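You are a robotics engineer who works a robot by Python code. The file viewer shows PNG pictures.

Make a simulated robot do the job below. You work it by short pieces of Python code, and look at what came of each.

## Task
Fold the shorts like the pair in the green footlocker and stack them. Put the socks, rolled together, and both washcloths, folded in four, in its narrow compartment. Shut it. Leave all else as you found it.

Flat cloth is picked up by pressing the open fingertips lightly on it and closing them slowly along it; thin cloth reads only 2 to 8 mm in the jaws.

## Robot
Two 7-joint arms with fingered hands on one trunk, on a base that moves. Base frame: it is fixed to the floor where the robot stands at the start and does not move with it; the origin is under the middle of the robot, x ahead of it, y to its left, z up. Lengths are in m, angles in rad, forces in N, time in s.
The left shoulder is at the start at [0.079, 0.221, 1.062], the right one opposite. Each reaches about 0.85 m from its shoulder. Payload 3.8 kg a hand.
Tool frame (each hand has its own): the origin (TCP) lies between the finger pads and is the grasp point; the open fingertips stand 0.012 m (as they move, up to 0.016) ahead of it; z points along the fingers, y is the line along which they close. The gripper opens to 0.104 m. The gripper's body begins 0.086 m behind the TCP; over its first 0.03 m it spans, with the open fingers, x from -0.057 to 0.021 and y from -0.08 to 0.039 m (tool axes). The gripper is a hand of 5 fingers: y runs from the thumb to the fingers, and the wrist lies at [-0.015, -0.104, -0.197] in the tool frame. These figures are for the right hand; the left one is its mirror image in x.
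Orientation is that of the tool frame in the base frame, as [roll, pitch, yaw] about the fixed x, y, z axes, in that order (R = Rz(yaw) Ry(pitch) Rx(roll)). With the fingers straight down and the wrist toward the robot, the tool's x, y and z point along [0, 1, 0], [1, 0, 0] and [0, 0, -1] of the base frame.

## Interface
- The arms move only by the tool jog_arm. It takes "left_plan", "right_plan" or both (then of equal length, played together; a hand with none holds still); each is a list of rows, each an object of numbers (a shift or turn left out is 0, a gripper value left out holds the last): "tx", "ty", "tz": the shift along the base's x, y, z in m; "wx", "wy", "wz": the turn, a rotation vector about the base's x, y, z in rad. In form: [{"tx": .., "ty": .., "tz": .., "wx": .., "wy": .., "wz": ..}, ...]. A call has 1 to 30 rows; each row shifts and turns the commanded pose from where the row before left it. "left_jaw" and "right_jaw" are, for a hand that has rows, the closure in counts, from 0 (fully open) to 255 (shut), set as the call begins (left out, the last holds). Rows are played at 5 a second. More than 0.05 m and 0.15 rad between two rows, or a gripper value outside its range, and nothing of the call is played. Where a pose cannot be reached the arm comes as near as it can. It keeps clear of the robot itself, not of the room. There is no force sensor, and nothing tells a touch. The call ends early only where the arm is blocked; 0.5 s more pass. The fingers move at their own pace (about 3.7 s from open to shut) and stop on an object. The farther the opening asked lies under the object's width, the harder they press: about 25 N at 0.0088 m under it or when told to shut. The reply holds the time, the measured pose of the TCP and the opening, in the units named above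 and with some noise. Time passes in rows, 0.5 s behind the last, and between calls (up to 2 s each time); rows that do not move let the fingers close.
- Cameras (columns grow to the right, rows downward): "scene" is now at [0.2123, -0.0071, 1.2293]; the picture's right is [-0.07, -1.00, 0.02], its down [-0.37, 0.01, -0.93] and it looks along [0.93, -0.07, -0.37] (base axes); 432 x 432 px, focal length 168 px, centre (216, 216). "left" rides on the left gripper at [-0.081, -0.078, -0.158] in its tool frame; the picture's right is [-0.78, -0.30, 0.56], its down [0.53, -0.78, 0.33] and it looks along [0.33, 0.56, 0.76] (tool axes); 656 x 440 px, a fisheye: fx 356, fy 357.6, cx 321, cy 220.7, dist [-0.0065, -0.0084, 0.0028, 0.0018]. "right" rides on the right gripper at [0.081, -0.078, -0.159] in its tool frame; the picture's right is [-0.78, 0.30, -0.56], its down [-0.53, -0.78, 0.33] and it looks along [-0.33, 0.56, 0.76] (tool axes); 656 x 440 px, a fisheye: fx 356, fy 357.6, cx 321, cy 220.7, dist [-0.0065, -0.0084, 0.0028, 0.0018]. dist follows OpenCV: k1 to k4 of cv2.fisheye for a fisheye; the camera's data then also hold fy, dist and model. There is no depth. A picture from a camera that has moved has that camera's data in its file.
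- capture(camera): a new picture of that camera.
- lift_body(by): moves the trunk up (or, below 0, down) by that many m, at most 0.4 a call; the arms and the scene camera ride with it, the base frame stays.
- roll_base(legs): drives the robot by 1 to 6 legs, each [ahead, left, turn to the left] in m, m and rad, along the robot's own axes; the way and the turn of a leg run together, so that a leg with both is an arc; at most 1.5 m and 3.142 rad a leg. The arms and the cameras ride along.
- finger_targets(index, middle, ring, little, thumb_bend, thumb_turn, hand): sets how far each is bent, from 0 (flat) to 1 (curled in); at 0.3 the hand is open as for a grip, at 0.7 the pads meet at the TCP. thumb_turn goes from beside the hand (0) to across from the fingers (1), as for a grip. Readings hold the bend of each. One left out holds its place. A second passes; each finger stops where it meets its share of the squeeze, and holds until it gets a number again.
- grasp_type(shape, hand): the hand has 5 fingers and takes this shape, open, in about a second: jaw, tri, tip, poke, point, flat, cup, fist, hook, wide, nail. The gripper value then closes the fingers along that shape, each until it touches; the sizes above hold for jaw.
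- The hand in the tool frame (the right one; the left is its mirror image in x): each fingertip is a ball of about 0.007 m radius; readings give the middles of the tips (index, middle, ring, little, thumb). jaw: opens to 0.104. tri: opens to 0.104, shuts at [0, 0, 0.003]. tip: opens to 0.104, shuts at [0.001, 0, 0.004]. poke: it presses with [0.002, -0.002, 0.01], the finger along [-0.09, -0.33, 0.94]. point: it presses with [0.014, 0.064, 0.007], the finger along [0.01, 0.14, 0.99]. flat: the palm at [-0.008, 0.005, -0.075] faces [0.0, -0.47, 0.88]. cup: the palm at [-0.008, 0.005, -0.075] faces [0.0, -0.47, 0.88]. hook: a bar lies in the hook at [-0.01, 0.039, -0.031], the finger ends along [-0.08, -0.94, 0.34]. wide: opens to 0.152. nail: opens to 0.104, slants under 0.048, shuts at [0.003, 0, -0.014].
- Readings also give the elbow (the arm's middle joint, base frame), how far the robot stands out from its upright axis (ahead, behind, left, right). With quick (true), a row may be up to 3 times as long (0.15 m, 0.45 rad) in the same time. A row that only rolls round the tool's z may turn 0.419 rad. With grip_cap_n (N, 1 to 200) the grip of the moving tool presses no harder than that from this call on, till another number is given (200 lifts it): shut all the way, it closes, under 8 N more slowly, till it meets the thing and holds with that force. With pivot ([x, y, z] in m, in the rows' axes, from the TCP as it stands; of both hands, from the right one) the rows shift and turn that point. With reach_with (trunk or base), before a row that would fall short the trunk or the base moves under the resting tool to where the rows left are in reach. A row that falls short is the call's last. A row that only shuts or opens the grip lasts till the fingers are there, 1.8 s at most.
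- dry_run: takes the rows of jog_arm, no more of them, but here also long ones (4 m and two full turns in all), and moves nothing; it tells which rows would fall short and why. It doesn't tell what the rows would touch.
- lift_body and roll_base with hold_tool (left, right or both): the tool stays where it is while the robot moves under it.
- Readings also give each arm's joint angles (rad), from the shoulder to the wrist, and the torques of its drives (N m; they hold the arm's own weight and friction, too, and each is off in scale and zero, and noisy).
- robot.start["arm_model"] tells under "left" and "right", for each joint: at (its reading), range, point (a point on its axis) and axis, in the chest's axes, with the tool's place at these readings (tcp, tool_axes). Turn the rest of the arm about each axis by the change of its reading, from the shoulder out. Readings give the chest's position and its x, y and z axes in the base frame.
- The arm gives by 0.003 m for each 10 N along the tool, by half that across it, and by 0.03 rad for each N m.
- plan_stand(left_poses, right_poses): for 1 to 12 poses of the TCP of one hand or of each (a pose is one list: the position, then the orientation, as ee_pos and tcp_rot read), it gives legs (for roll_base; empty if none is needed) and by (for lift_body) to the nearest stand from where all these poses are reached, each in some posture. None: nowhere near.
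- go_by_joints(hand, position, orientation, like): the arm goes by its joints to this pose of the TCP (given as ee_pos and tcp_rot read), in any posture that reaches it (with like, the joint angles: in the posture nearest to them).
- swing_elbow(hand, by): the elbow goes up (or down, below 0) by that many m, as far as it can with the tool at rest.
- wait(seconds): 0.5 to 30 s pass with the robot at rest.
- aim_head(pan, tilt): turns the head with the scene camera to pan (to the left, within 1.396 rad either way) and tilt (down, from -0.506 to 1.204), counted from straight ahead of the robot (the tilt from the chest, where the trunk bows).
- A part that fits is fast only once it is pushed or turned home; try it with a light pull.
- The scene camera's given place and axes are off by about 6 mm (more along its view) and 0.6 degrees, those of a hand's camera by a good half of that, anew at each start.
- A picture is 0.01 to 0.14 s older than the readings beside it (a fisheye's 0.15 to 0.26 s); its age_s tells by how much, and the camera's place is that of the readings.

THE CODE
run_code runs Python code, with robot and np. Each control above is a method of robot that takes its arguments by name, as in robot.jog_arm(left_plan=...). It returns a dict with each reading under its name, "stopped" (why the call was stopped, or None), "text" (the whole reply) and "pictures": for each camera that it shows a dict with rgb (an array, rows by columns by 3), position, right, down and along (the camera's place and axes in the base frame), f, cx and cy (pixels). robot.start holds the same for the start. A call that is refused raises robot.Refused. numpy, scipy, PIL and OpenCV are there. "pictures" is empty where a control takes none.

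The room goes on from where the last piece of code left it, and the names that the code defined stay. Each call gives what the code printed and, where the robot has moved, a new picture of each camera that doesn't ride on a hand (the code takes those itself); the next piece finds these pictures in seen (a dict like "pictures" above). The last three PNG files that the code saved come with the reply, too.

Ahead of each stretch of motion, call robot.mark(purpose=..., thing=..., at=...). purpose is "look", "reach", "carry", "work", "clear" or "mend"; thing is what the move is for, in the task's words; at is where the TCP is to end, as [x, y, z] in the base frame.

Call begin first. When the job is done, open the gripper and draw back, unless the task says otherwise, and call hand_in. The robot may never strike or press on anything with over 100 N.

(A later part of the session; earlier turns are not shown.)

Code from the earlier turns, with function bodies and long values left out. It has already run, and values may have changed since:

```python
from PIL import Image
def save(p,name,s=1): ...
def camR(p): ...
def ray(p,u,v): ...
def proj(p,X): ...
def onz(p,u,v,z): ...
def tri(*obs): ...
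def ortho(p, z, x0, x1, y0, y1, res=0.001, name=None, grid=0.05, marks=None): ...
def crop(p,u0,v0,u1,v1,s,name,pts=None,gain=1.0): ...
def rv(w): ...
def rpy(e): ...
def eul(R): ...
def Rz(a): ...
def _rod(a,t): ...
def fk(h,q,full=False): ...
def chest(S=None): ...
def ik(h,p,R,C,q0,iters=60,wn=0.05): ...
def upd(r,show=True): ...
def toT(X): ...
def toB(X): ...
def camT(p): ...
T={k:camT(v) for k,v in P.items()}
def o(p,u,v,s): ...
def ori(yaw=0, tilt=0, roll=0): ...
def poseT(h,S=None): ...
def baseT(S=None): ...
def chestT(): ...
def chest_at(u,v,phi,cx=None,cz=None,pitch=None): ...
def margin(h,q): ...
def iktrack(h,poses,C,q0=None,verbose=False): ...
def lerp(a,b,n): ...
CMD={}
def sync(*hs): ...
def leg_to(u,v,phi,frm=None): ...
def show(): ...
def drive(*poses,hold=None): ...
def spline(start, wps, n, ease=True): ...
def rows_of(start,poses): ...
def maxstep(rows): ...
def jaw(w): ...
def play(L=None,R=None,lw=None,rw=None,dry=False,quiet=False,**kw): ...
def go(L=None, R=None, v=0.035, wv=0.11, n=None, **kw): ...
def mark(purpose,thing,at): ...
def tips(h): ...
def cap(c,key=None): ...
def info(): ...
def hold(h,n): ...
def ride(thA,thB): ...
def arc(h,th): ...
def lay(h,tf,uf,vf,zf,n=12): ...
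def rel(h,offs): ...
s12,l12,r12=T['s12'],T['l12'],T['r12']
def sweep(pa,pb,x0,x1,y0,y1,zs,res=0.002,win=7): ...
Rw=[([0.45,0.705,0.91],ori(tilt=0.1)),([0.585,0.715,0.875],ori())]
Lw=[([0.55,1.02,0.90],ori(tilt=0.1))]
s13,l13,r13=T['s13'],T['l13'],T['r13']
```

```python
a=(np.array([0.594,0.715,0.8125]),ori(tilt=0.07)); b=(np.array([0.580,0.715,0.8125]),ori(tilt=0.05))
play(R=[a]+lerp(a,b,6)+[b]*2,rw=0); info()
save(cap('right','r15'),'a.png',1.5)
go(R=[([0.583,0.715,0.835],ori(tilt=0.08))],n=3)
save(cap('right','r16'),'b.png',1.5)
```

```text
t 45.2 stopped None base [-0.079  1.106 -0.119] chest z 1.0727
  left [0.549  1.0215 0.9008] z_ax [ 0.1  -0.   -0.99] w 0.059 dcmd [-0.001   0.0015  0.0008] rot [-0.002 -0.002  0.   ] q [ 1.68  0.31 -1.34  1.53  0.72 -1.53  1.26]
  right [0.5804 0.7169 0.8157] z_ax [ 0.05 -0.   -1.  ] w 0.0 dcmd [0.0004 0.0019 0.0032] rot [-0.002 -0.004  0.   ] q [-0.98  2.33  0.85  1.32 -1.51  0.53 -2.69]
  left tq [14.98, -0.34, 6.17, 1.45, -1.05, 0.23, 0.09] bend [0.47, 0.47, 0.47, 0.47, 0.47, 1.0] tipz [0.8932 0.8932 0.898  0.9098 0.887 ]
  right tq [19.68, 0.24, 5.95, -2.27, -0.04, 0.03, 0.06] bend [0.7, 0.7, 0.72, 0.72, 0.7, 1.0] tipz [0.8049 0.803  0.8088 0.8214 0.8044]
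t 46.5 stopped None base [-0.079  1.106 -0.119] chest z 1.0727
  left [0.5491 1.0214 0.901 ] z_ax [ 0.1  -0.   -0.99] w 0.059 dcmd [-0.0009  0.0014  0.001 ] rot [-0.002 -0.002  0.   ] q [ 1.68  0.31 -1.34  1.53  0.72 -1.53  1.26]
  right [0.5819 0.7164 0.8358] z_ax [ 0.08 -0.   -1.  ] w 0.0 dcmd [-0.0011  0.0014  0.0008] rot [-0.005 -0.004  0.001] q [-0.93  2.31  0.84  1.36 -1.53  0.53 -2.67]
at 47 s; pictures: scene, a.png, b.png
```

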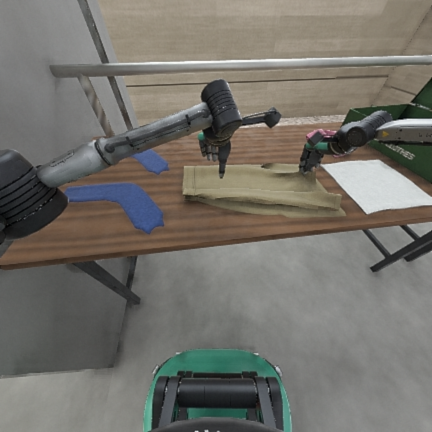

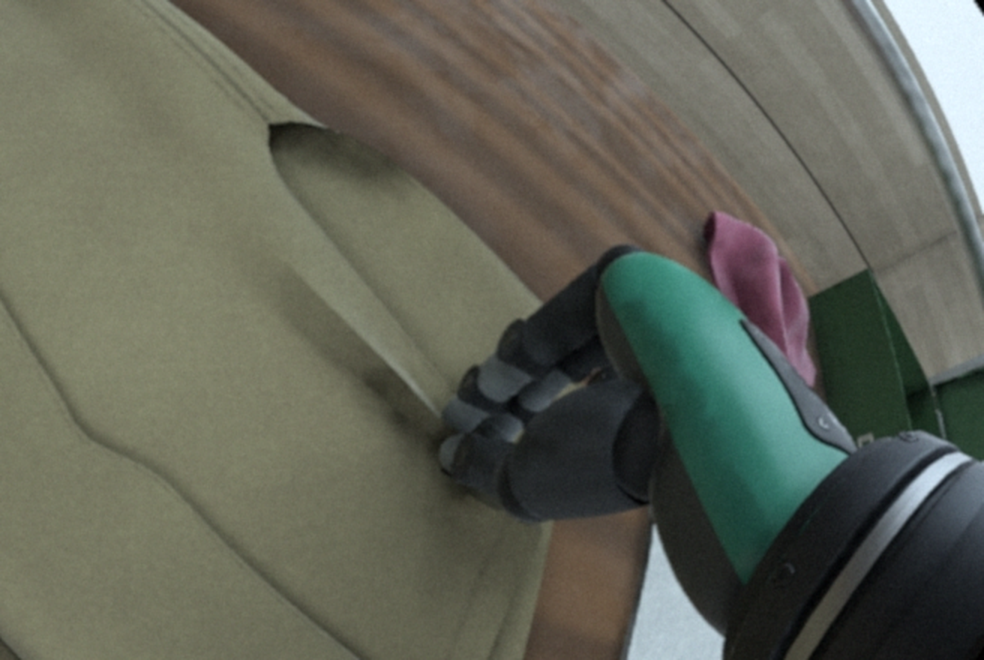

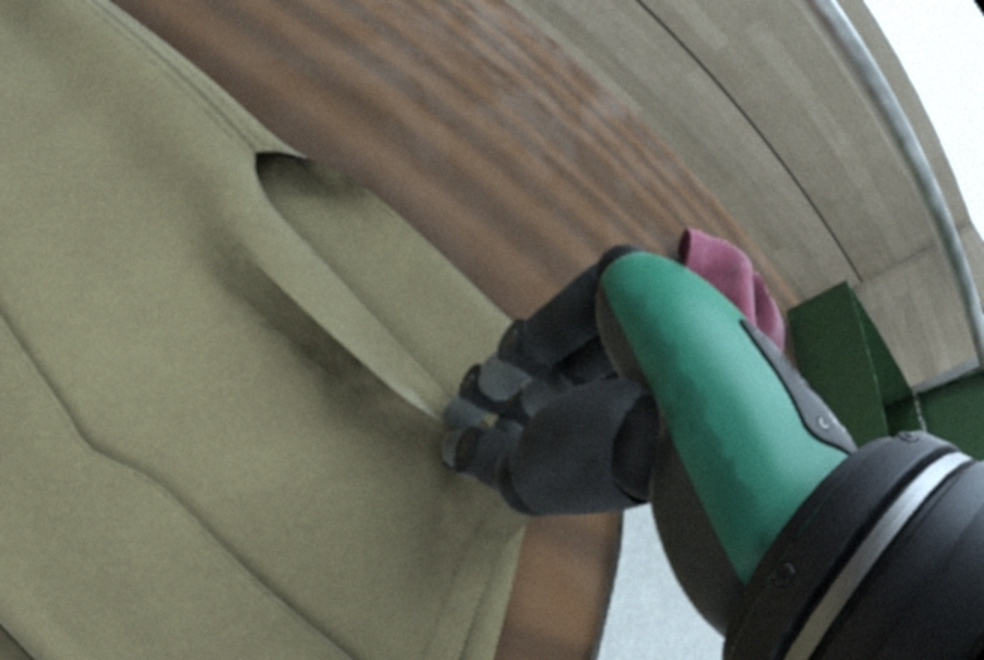

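```python
mark('mend','shorts',[0.643,0.715,0.825])
go(R=[([0.643,0.713,0.826],ori(tilt=0.15))],v=0.015)
for c in ['scene','left','right']:
    save(cap(c,c[0]+'17'),c+'.png',2.4 if c=='scene' else 1.5)
```

```text
t 49.0 stopped None base [-0.079  1.106 -0.119] chest z 1.0727
  left [0.5492 1.0214 0.9007] z_ax [ 0.1   0.   -0.99] w 0.059 dcmd [-0.0008  0.0014  0.0007] rot [ 0.    -0.002  0.   ] q [ 1.68  0.31 -1.34  1.53  0.72 -1.53  1.26]
  right [0.6413 0.7138 0.8275] z_ax [ 0.15 -0.   -0.99] w 0.0 dcmd [-0.0017  0.0008  0.0015] rot [-0.001 -0.002 -0.003] q [-1.1   2.47  0.93  1.05 -1.38  0.46 -2.85]
at 49 s; pictures: scene, scene.png, left.png, right.png
```

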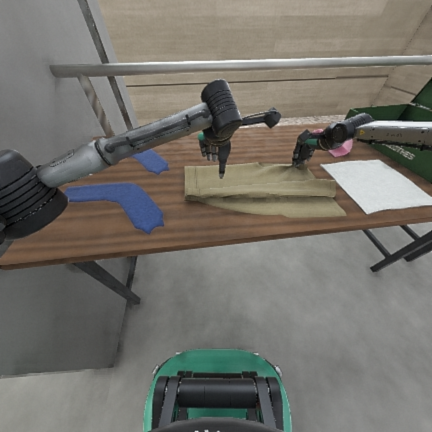

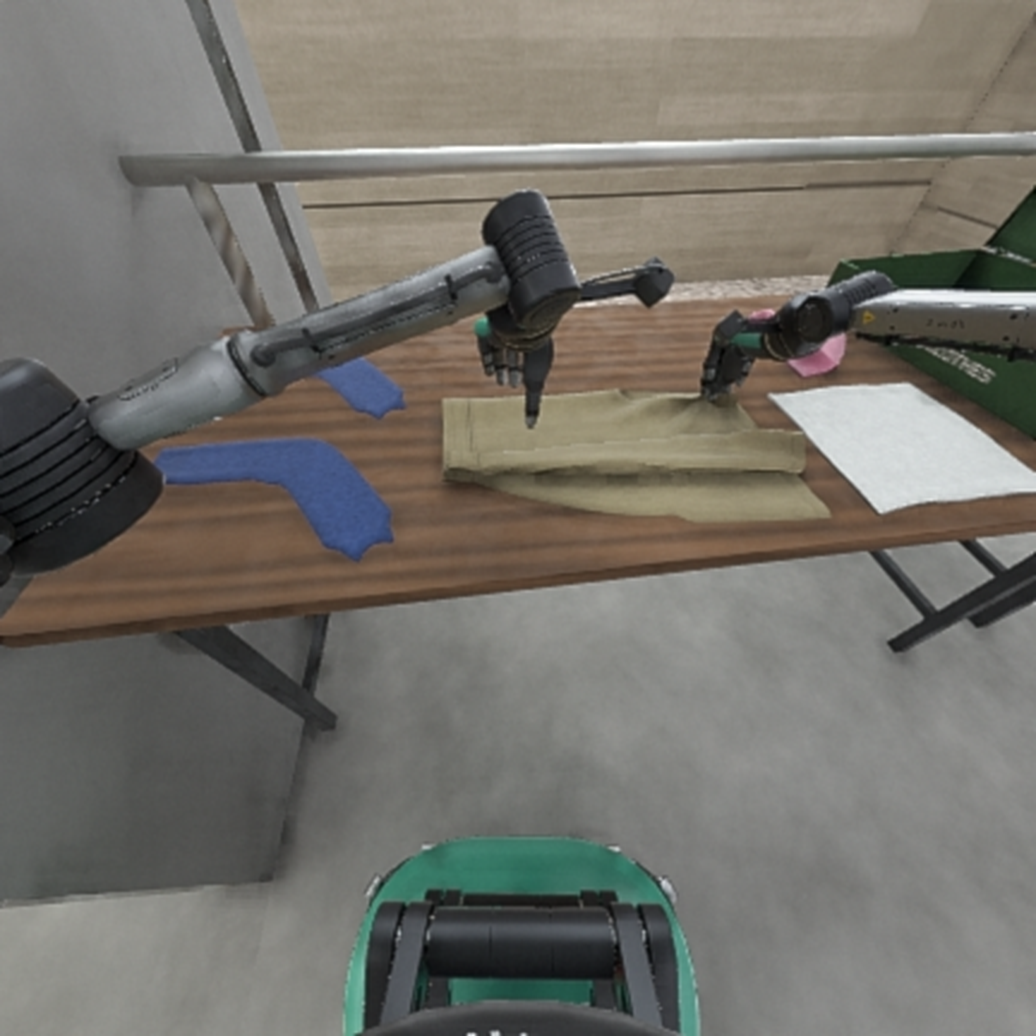

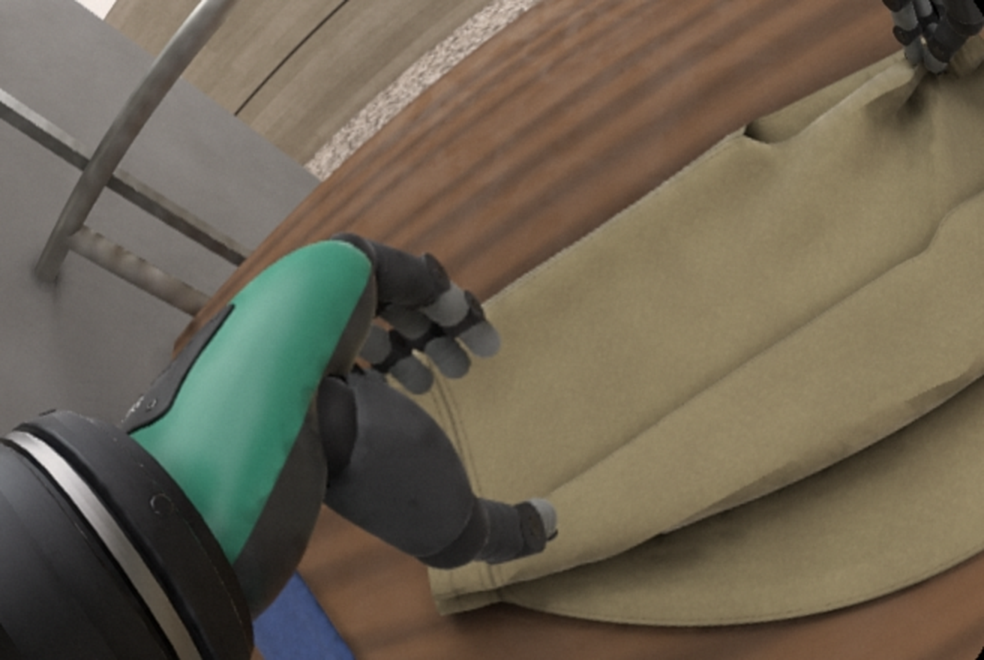

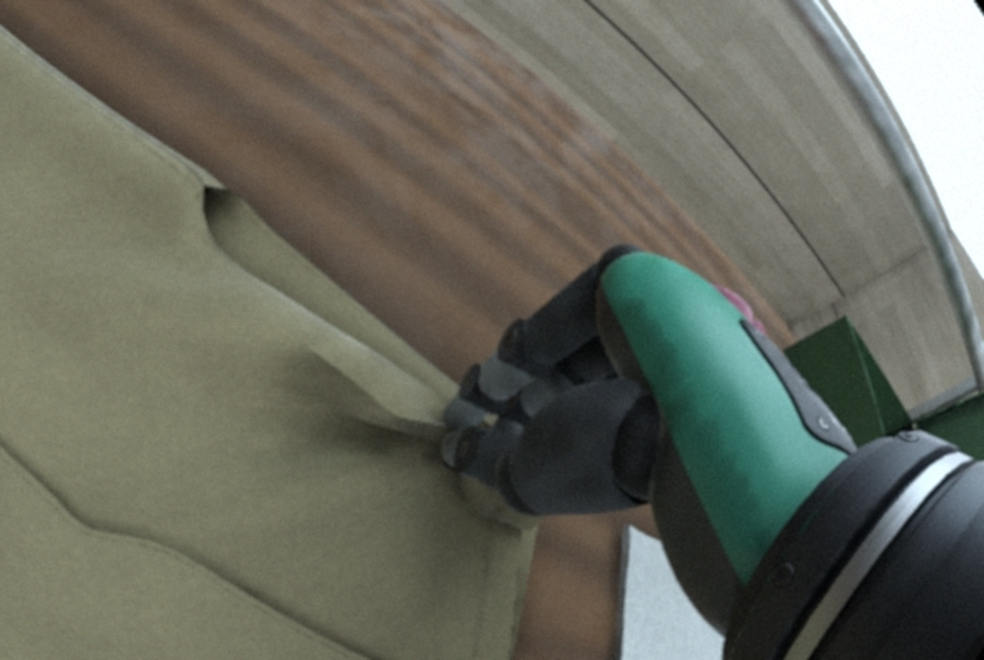

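```python
l17,r17=T['l17'],T['r17']
a=ortho(l17,0.812,0.35,0.75,0.62,1.17,0.0011);b=ortho(r17,0.812,0.35,0.75,0.62,1.17,0.0011)
W=Image.new('RGB',(1000,364));W.paste(a,(0,0));W.paste(b,(500,0));W=W.resize((1500,546));W.save('a.png')
Rk=ori(yaw=-0.25,tilt=-0.35); off=np.array([0.003,0.042,0.004])
def tp(p,R,off): return (np.array(p)-R@off,R)
Lw=[tp([0.605,0.935,0.85],Rk,off),tp([0.595,0.925,0.8145],Rk,off)]
Ls=[tp([u_,0.925,0.8142],Rk,off) for u_ in np.linspace(0.585,0.415,14)]+[tp([0.40,0.925,0.82],Rk,off),tp([0.39,0.925,0.84],Rk,off)]
Lp=spline(CMD['left'],Lw,8)+Ls
play(L=Lp,dry=True)
iktrack('left',Lp[3::4],chestT(),verbose=True);
```

```text
{'left_plan': array([0.022, 0.12 ])}
every row is in reach
left fingertips at the last pose, as now bent (base frame): [[0.215, 0.971, 0.843], [0.217, 0.988, 0.843], [0.219, 1.005, 0.846], [0.227, 1.018, 0.857], [0.146, 0.982, 0.869]]
l [0.566 0.964 0.887] err 0.000 0.000 q [ 1.74 -0.01 -1.29  0.93  0.98 -1.45  0.86] mm 0.39 elbow [0.31 1.25 1.05]
l [0.557 0.932 0.833] err 0.000 0.002 q [ 1.73 -0.36 -1.16  0.28  0.98 -1.35  0.5 ] mm 0.04 elbow [0.27 1.16 1.05]
l [0.508 0.932 0.832] err 0.000 0.000 q [ 1.6  -0.11 -1.21  0.91  0.95 -1.53  0.8 ] mm 0.30 elbow [0.3  1.22 1.01]
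l [0.456 0.932 0.832] err 0.000 0.000 q [ 1.55 -0.01 -1.23  1.21  0.95 -1.62  0.97] mm 0.39 elbow [0.3  1.25 1.  ]
l [0.404 0.932 0.832] err 0.000 0.000 q [ 1.52  0.05 -1.26  1.44  0.95 -1.69  1.13] mm 0.32 elbow [0.3  1.27 0.99]
l [0.352 0.932 0.858] err 0.000 0.000 q [ 1.54  0.06 -1.26  1.62  1.   -1.79  1.27] mm 0.22 elbow [0.31 1.27 0.99]
at 49 s; pictures: scene, a.png
```

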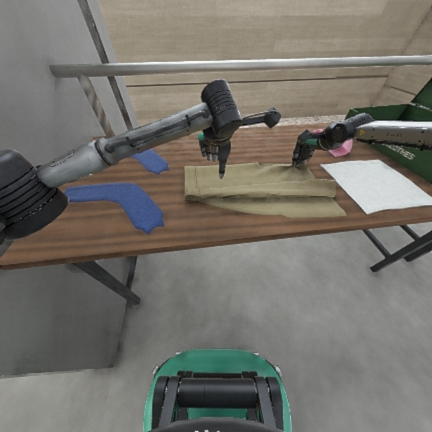

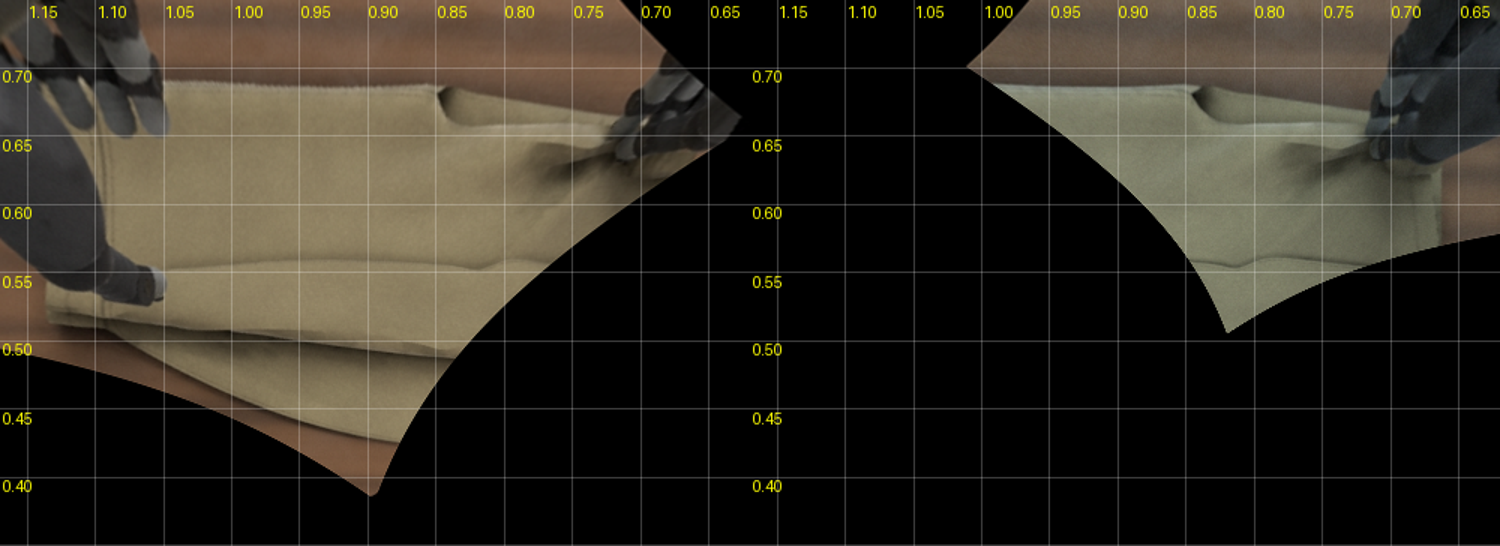

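```python
Lw=[tp([0.588,0.94,0.85],Rk,off),tp([0.58,0.93,0.8145],Rk,off)]
mark('mend','shorts',tp([0.49,0.93,0.814],Rk,off)[0])
Ls=[tp([u_,0.93,0.8138],Rk,off) for u_ in np.linspace(0.572,0.495,7)]
play(L=spline(CMD['left'],Lw,8)+Ls,lw=0.07); info()
for c in ['scene','left']:
    save(cap(c,c[0]+'18'),c+'.png',2.4 if c=='scene' else 1.5)
```

```text
t 52.4 stopped None base [-0.079  1.106 -0.119] chest z 1.0723
  left [0.4565 0.9377 0.8322] z_ax [-0.33  0.08 -0.94] w 0.0691 dcmd [-0.0008  0.0012  0.0002] rot [-0.003 -0.004  0.005] q [ 1.73  0.06 -1.48  1.25  1.2  -1.47  1.06]
  right [0.6415 0.7137 0.8276] z_ax [ 0.15 -0.   -0.99] w 0.0 dcmd [-0.0015  0.0007  0.0016] rot [-0.001 -0.002 -0.003] q [-1.1   2.47  0.94  1.05 -1.37  0.46 -2.85]
  left tq [14.5, -1.47, 5.75, 0.5, -0.38, 0.03, 0.06] bend [0.43, 0.43, 0.44, 0.43, 0.44, 0.99] tipz [0.8066 0.8075 0.8112 0.8226 0.837 ]
  right tq [25.87, 0.08, 7.31, -3.55, -0.14, -0.99, 0.14] bend [0.69, 0.71, 0.72, 0.72, 0.7, 1.0] tipz [0.8167 0.8175 0.8207 0.8333 0.8163]
at 53 s; pictures: scene, scene.png, left.png
```

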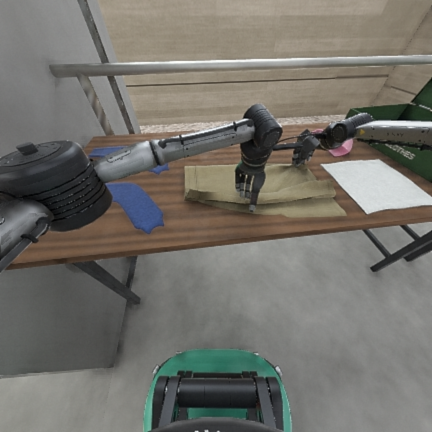

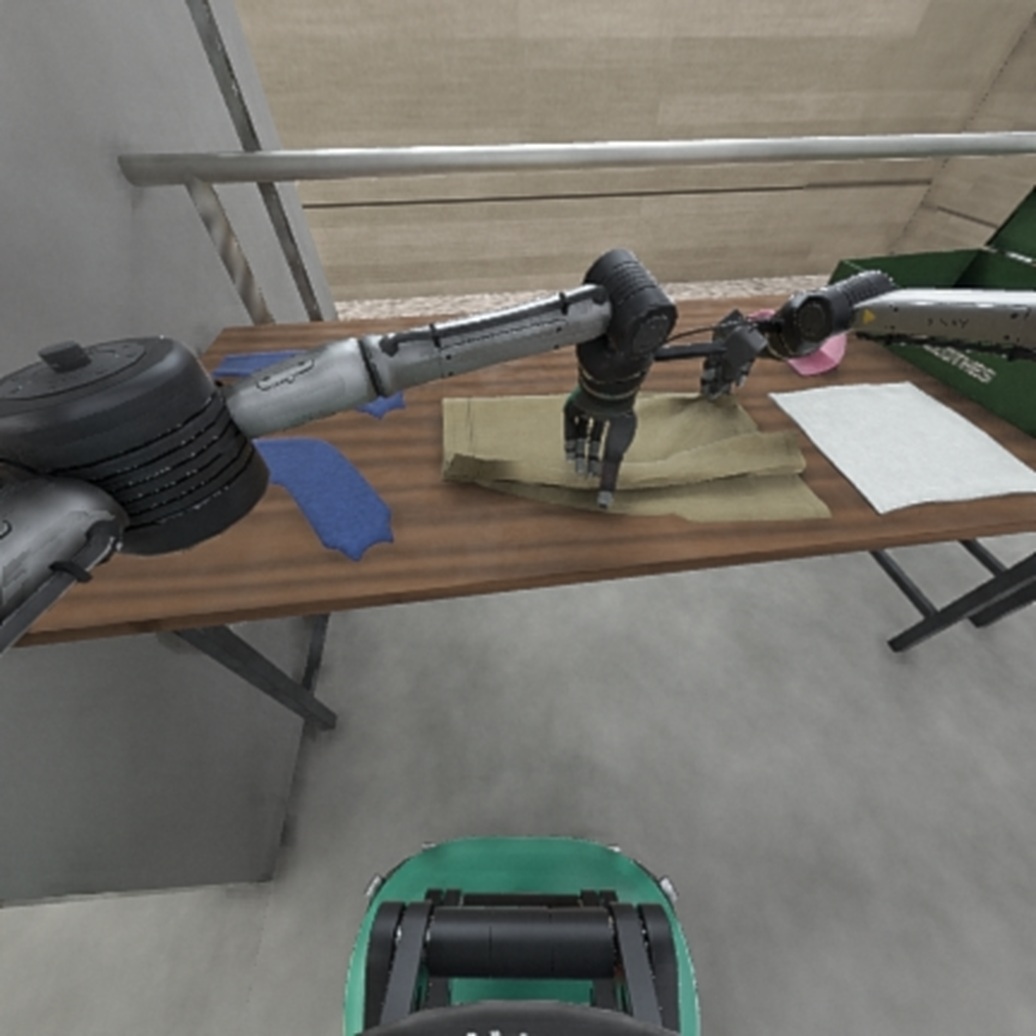

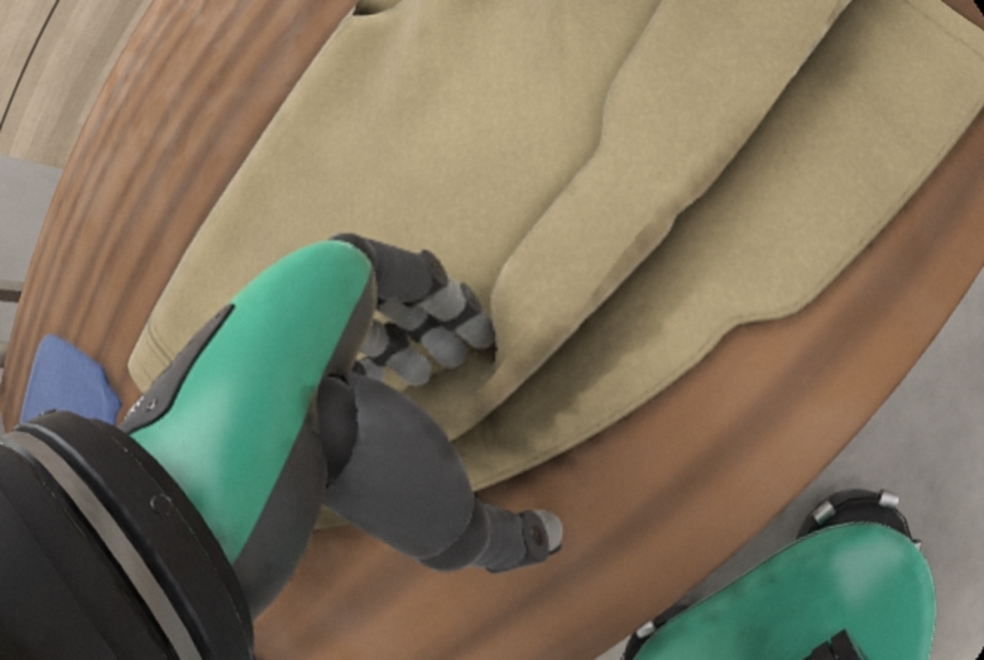

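```python
Ls=[tp([u_,v_,0.8138],Rk,off) for u_,v_ in zip(np.linspace(0.483,0.405,8),np.linspace(0.928,0.895,8))]
mark('mend','shorts',Ls[-1][0])
play(L=Ls); info()
for c in ['scene','left']:
    save(cap(c,c[0]+'19'),c+'.png',2.4 if c=='scene' else 1.5)
```

```text
t 54.6 stopped None base [-0.079  1.106 -0.119] chest z 1.0722
  left [0.3664 0.9022 0.8324] z_ax [-0.33  0.08 -0.94] w 0.0693 dcmd [-0.0009  0.0007  0.0004] rot [-0.003 -0.002  0.005] q [ 1.72  0.   -1.5   1.46  1.18 -1.55  1.32]
  right [0.6415 0.7135 0.8275] z_ax [ 0.15 -0.   -0.99] w 0.0 dcmd [-0.0015  0.0005  0.0015] rot [-0.001 -0.002 -0.003] q [-1.1   2.47  0.94  1.05 -1.37  0.46 -2.85]
  left tq [14.04, -1.13, 6.39, 0.55, -0.49, 0.0, 0.09] bend [0.43, 0.43, 0.43, 0.43, 0.43, 0.99] tipz [0.8067 0.8077 0.8114 0.8227 0.8373]
  right tq [25.4, 0.25, 7.48, -3.53, -0.07, -0.95, 0.12] bend [0.69, 0.71, 0.72, 0.72, 0.7, 1.0] tipz [0.8166 0.8174 0.8206 0.8332 0.8162]
at 55 s; pictures: scene, scene.png, left.png
```

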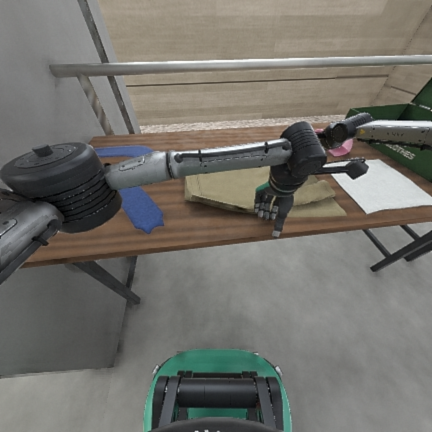

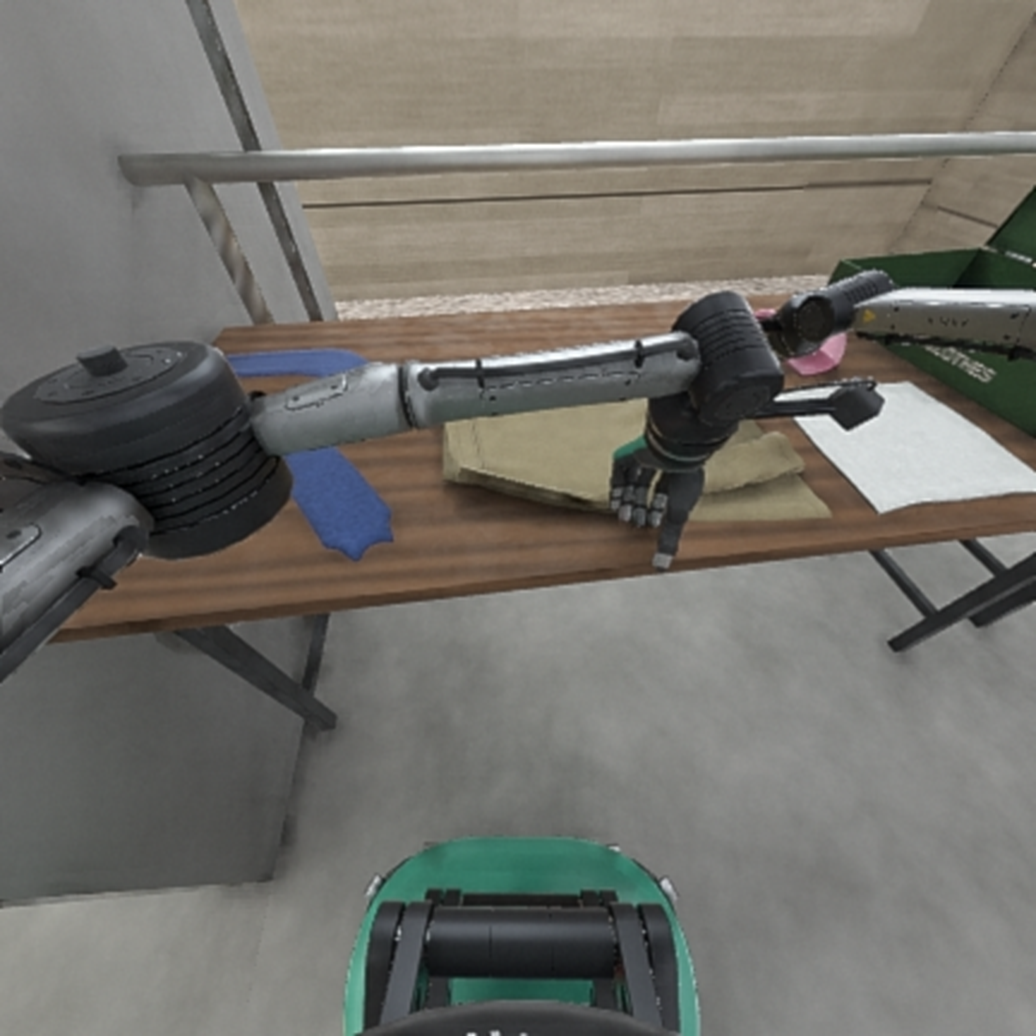

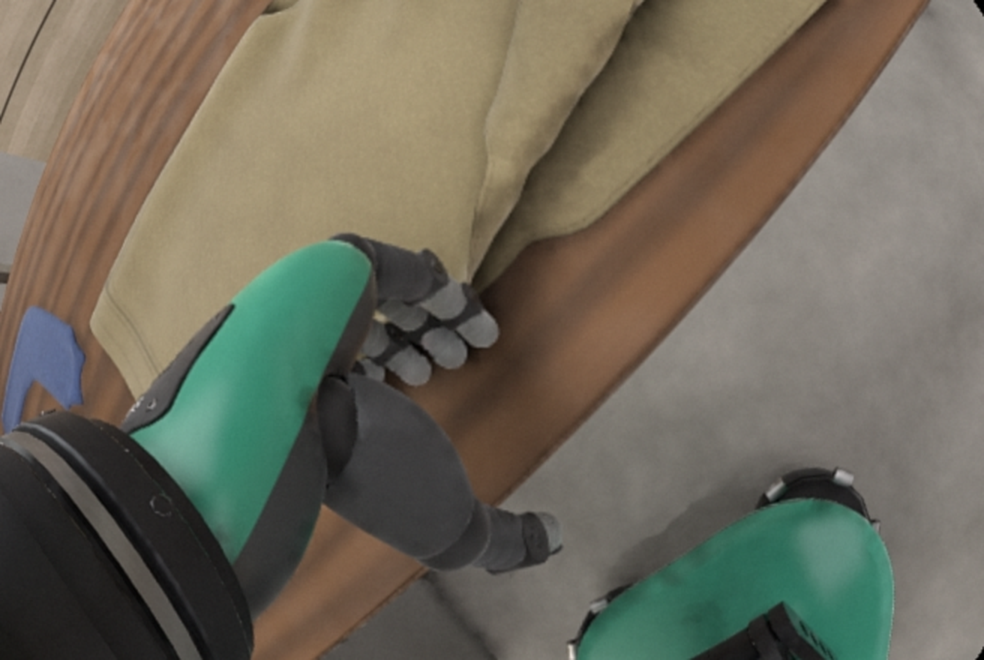

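```python
s19=T['s19']
print(onz(*o(s19,775,432,2.4),0.825),onz(*o(s19,803,470,2.4),0.815))
offR=np.array([-0.003,0.042,0.004])
for yaw,tilt in [(0,-0.25),(0.3,-0.25),(-0.3,-0.25),(0.5,-0.2)]:
    Rk2=ori(yaw=yaw,tilt=tilt)
    Rw=[([0.645,0.713,0.85],ori(tilt=0.1)),tp([0.60,0.71,0.86],Rk2,offR),tp([0.575,0.705,0.812],Rk2,offR)]
    Rs=[tp([u_,0.705,0.812],Rk2,offR) for u_ in np.linspace(0.565,0.38,14)]
    print(yaw,tilt); play(R=spline(CMD['right'],Rw,10)+Rs,dry=True)
```

```text
[0.53835517 0.65931115 0.825     ] [0.46787771 0.6536261  0.815     ]
0 -0.25
{'right_plan': array([0.03 , 0.093])}
every row is in reach
right fingertips at the last pose, as now bent (base frame): [[0.213, 0.763, 0.821], [0.212, 0.744, 0.824], [0.214, 0.73, 0.828], [0.222, 0.716, 0.839], [0.203, 0.756, 0.826]]
0.3 -0.25
{'right_plan': array([0.026, 0.109])}
right hand would fall short: row 4, 5, 6, 7 (row 4: joint 1, 7 at its end (1 is at the shoulder); short by 0.013 m and 0.087 rad; another posture of the arm reaches the last pose; with reach_with the robot looks for a place from which the rows are in reach)
right fingertips at the last pose, as now bent (base frame): [[0.214, 0.752, 0.821], [0.219, 0.734, 0.823], [0.225, 0.721, 0.828], [0.237, 0.71, 0.839], [0.207, 0.743, 0.826]]
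-0.3 -0.25
{'right_plan': array([0.026, 0.109])}
every row is in reach
right fingertips at the last pose, as now bent (base frame): [[0.216, 0.773, 0.821], [0.209, 0.756, 0.823], [0.207, 0.741, 0.828], [0.21, 0.726, 0.839], [0.204, 0.77, 0.826]]
0.5 -0.2
{'right_plan': array([0.024, 0.128])}
right hand would fall short: row 3, 4, 5, 6, 7 (row 3: joint 1, 7 at its end (1 is at the shoulder); short by 0.005 m and 0.07 rad; another posture of the arm reaches the last pose; with reach_with the robot looks for a place from which the rows are in reach)
right fingertips at the last pose, as now bent (base frame): [[0.217, 0.745, 0.82], [0.224, 0.728, 0.822], [0.233, 0.716, 0.826], [0.246, 0.707, 0.837], [0.211, 0.734, 0.824]]
at 55 s; pictures: scene
```

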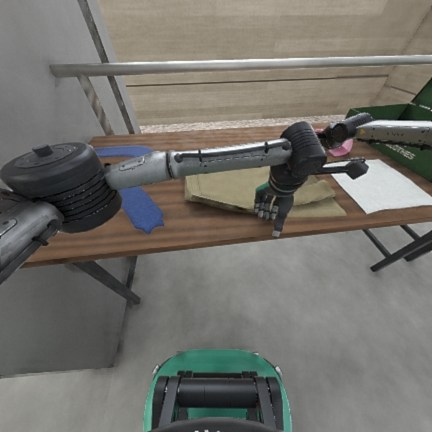

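```python
Rk2=ori(tilt=-0.25)
Lw=[tp([0.41,0.90,0.85],Rk,off),tp([0.52,0.935,0.845],Rk,off),tp([0.53,0.935,0.810],Rk,off)]
Rp=[(np.array([0.643,0.713,0.823]),ori(tilt=0.13))]*3+spline((np.array([0.643,0.713,0.823]),ori(tilt=0.13)),[([0.638,0.713,0.85],ori(tilt=0.08)),tp([0.595,0.708,0.855],Rk2,offR),tp([0.578,0.705,0.8125],Rk2,offR)],11)
mark('mend','shorts',Rp[-1][0])
play(L=spline(CMD['left'],Lw,11),R=Rp,rw=0.075); info()
for c in ['scene','left','right']:
    save(cap(c,c[0]+'20'),c+'.png',2.4 if c=='scene' else 1.2)
```

```text
t 57.9 stopped None base [-0.079  1.106 -0.119] chest z 1.0703
  left [0.4922 0.9419 0.8295] z_ax [-0.33  0.08 -0.94] w 0.0712 dcmd [-0.0001  0.0004  0.0013] rot [-0.003 -0.004  0.003] q [ 1.74  0.02 -1.48  1.08  1.22 -1.43  0.94]
  right [0.5363 0.709  0.8285] z_ax [-0.25 -0.   -0.97] w 0.0756 dcmd [-0.002   0.001   0.0017] rot [-0.003 -0.     0.003] q [-0.96  2.36  0.91  1.22 -1.28  0.91 -2.92]
  left tq [14.8, -0.33, 4.24, 0.99, -0.54, 0.2, 0.1] bend [0.43, 0.43, 0.43, 0.43, 0.43, 0.99] tipz [0.8035 0.8048 0.8085 0.8199 0.8343]
  right tq [24.02, 0.38, 7.69, -3.07, -0.13, -0.61, 0.14] bend [0.41, 0.41, 0.41, 0.44, 0.41, 0.99] tipz [0.8058 0.8064 0.8108 0.8225 0.8304]
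at 58 s; pictures: scene, scene.png, left.png, right.png
```

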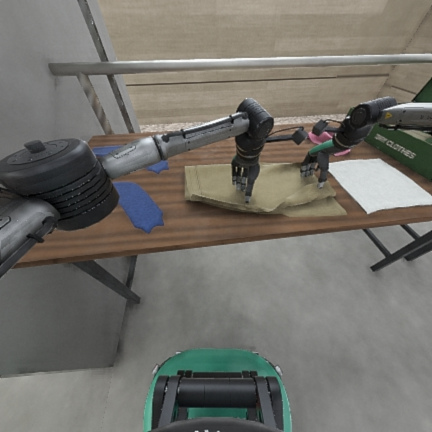

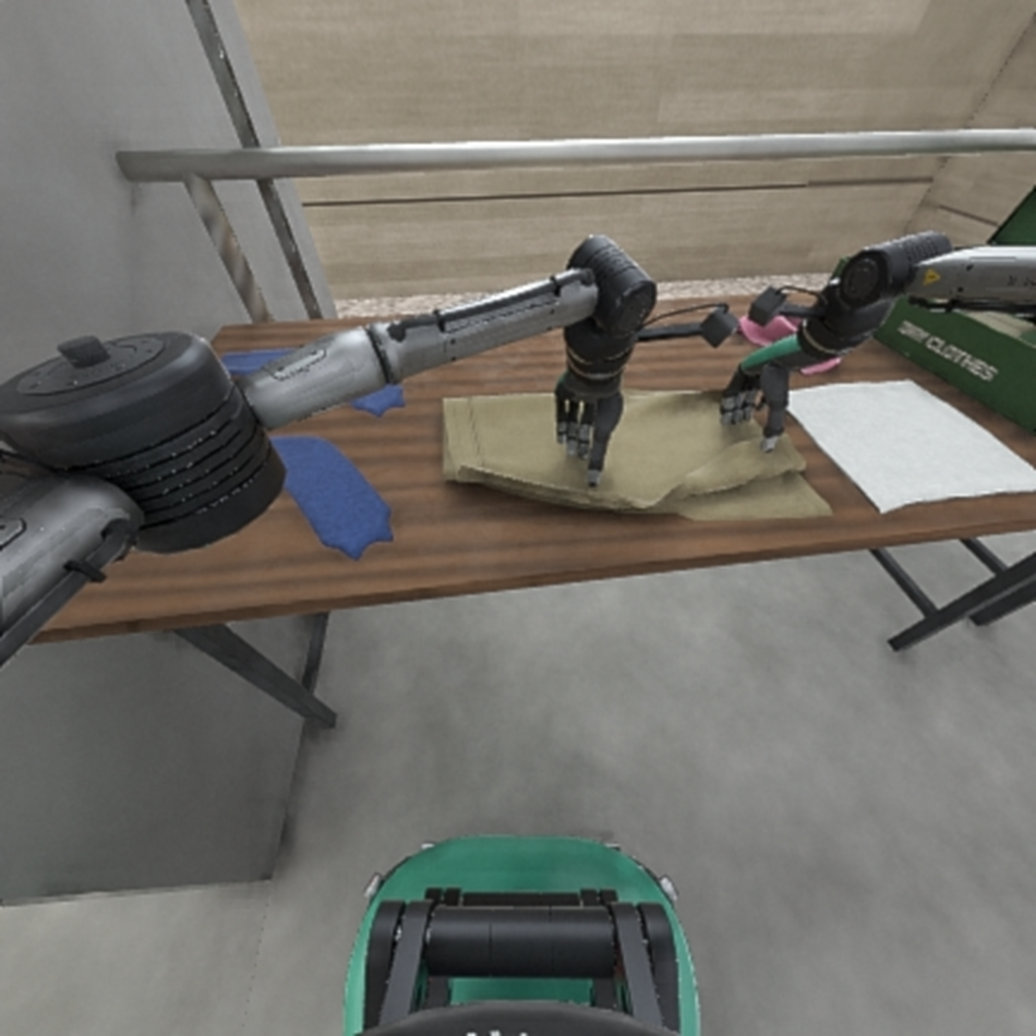

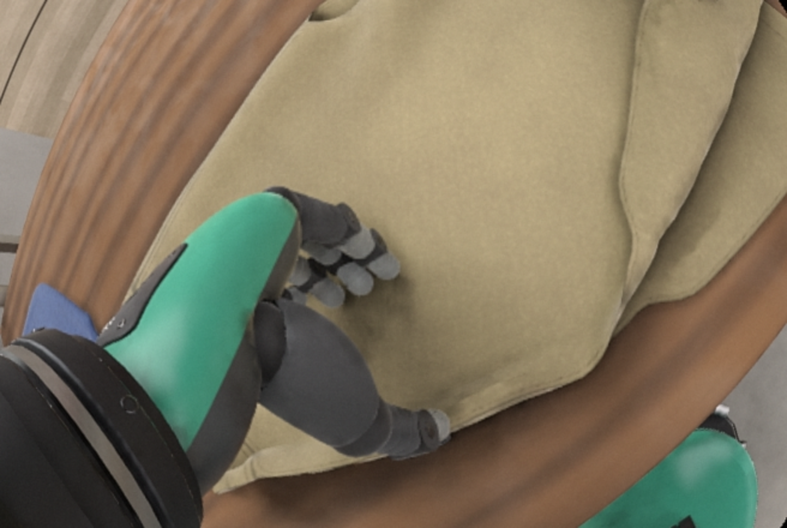

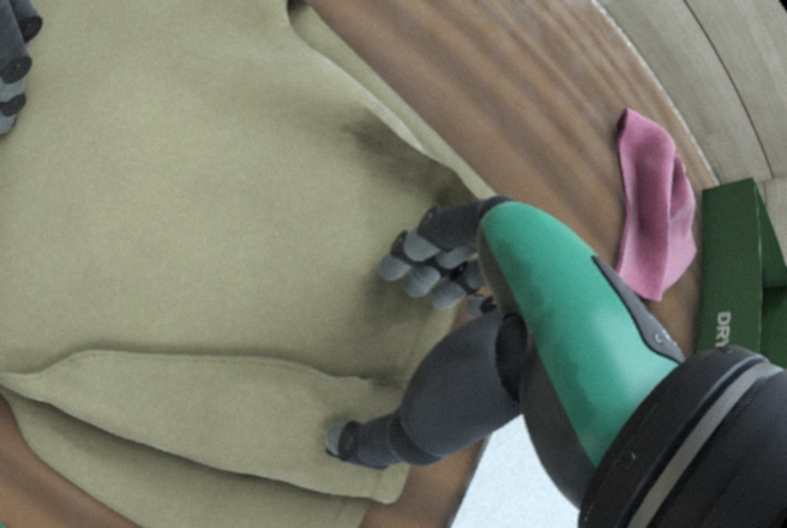

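```python
show()
r20=T['r20']
print('flap edge',[onz(*o(r20,u,v,1.2),0.815).round(3) for u,v in [(80,350),(200,354),(300,365),(385,381)]])
print('bend',[onz(*o(r20,u,v,1.2),0.815).round(3) for u,v in [(100,425),(250,475),(398,500)]])
Rs=[tp([u_,v_,0.8122],Rk2,offR) for u_,v_ in zip(np.linspace(0.566,0.385,15),np.linspace(0.705,0.712,15))]
play(R=Rs,dry=True)
```

```text
t 57.9 stopped None base [-0.079  1.106 -0.119] chest z 1.0703
  left [0.4922 0.9419 0.8295] z_ax [-0.33  0.08 -0.94] w 0.0712 dcmd [-0.0001  0.0004  0.0013] rot [-0.003 -0.004  0.003] q [ 1.74  0.02 -1.48  1.08  1.22 -1.43  0.94]
  right [0.5363 0.709  0.8285] z_ax [-0.25 -0.   -0.97] w 0.0756 dcmd [-0.002   0.001   0.0017] rot [-0.003 -0.     0.003] q [-0.96  2.36  0.91  1.22 -1.28  0.91 -2.92]
flap edge [array([0.468, 0.821, 0.815]), array([0.495, 0.774, 0.815]), array([0.513, 0.732, 0.815]), array([0.526, 0.69 , 0.815])]
bend [array([0.445, 0.799, 0.815]), array([0.457, 0.73 , 0.815]), array([0.472, 0.651, 0.815])]
{'right_plan': array([0.013, 0.   ])}
every row is in reach
right fingertips at the last pose, as now bent (base frame): [[0.254, 0.778, 0.813], [0.257, 0.761, 0.813], [0.261, 0.746, 0.817], [0.265, 0.731, 0.829], [0.169, 0.757, 0.836]]
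at 58 s; pictures: scene
```

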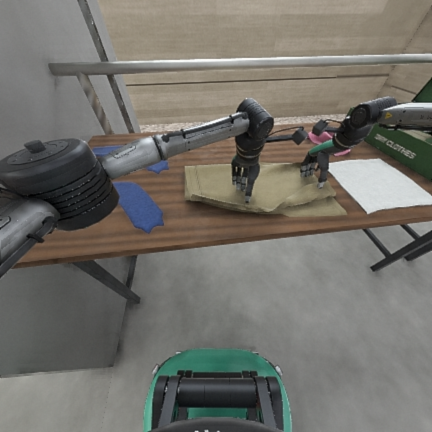

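```python
mark('mend','shorts',Rs[-1][0])
play(L=rel('left',[[0,0,-0.002]]),R=Rs+[tp([0.375,0.712,0.82],Rk2,offR),tp([0.372,0.712,0.84],Rk2,offR)]); info()
for c in ['scene','left','right']:
    save(cap(c,c[0]+'21'),c+'.png',2.4 if c=='scene' else 1.2)
```

```text
t 62.5 stopped None base [-0.079  1.106 -0.119] chest z 1.0724
  left [0.4925 0.9427 0.8285] z_ax [-0.33  0.08 -0.94] w 0.0699 dcmd [0.0001 0.0012 0.0023] rot [-0.004 -0.008  0.005] q [ 1.73  0.02 -1.48  1.08  1.21 -1.43  0.94]
  right [0.3313 0.7161 0.8551] z_ax [-0.25 -0.   -0.97] w 0.0756 dcmd [-0.001   0.0011  0.0008] rot [-0.002  0.002  0.006] q [-0.48  1.59  0.74  2.13 -1.73  1.23 -2.66]
  left tq [13.3, -1.41, 3.56, 0.3, -0.34, 0.21, 0.05] bend [0.43, 0.43, 0.43, 0.43, 0.43, 0.99] tipz [0.8041 0.804  0.8077 0.8191 0.8331]
  right tq [12.66, 4.76, 9.32, -1.53, -0.08, -0.34, 0.06] bend [0.41, 0.41, 0.41, 0.44, 0.41, 0.99] tipz [0.8324 0.8329 0.8373 0.8489 0.8571]
at 63 s; pictures: scene, scene.png, left.png, right.png
```

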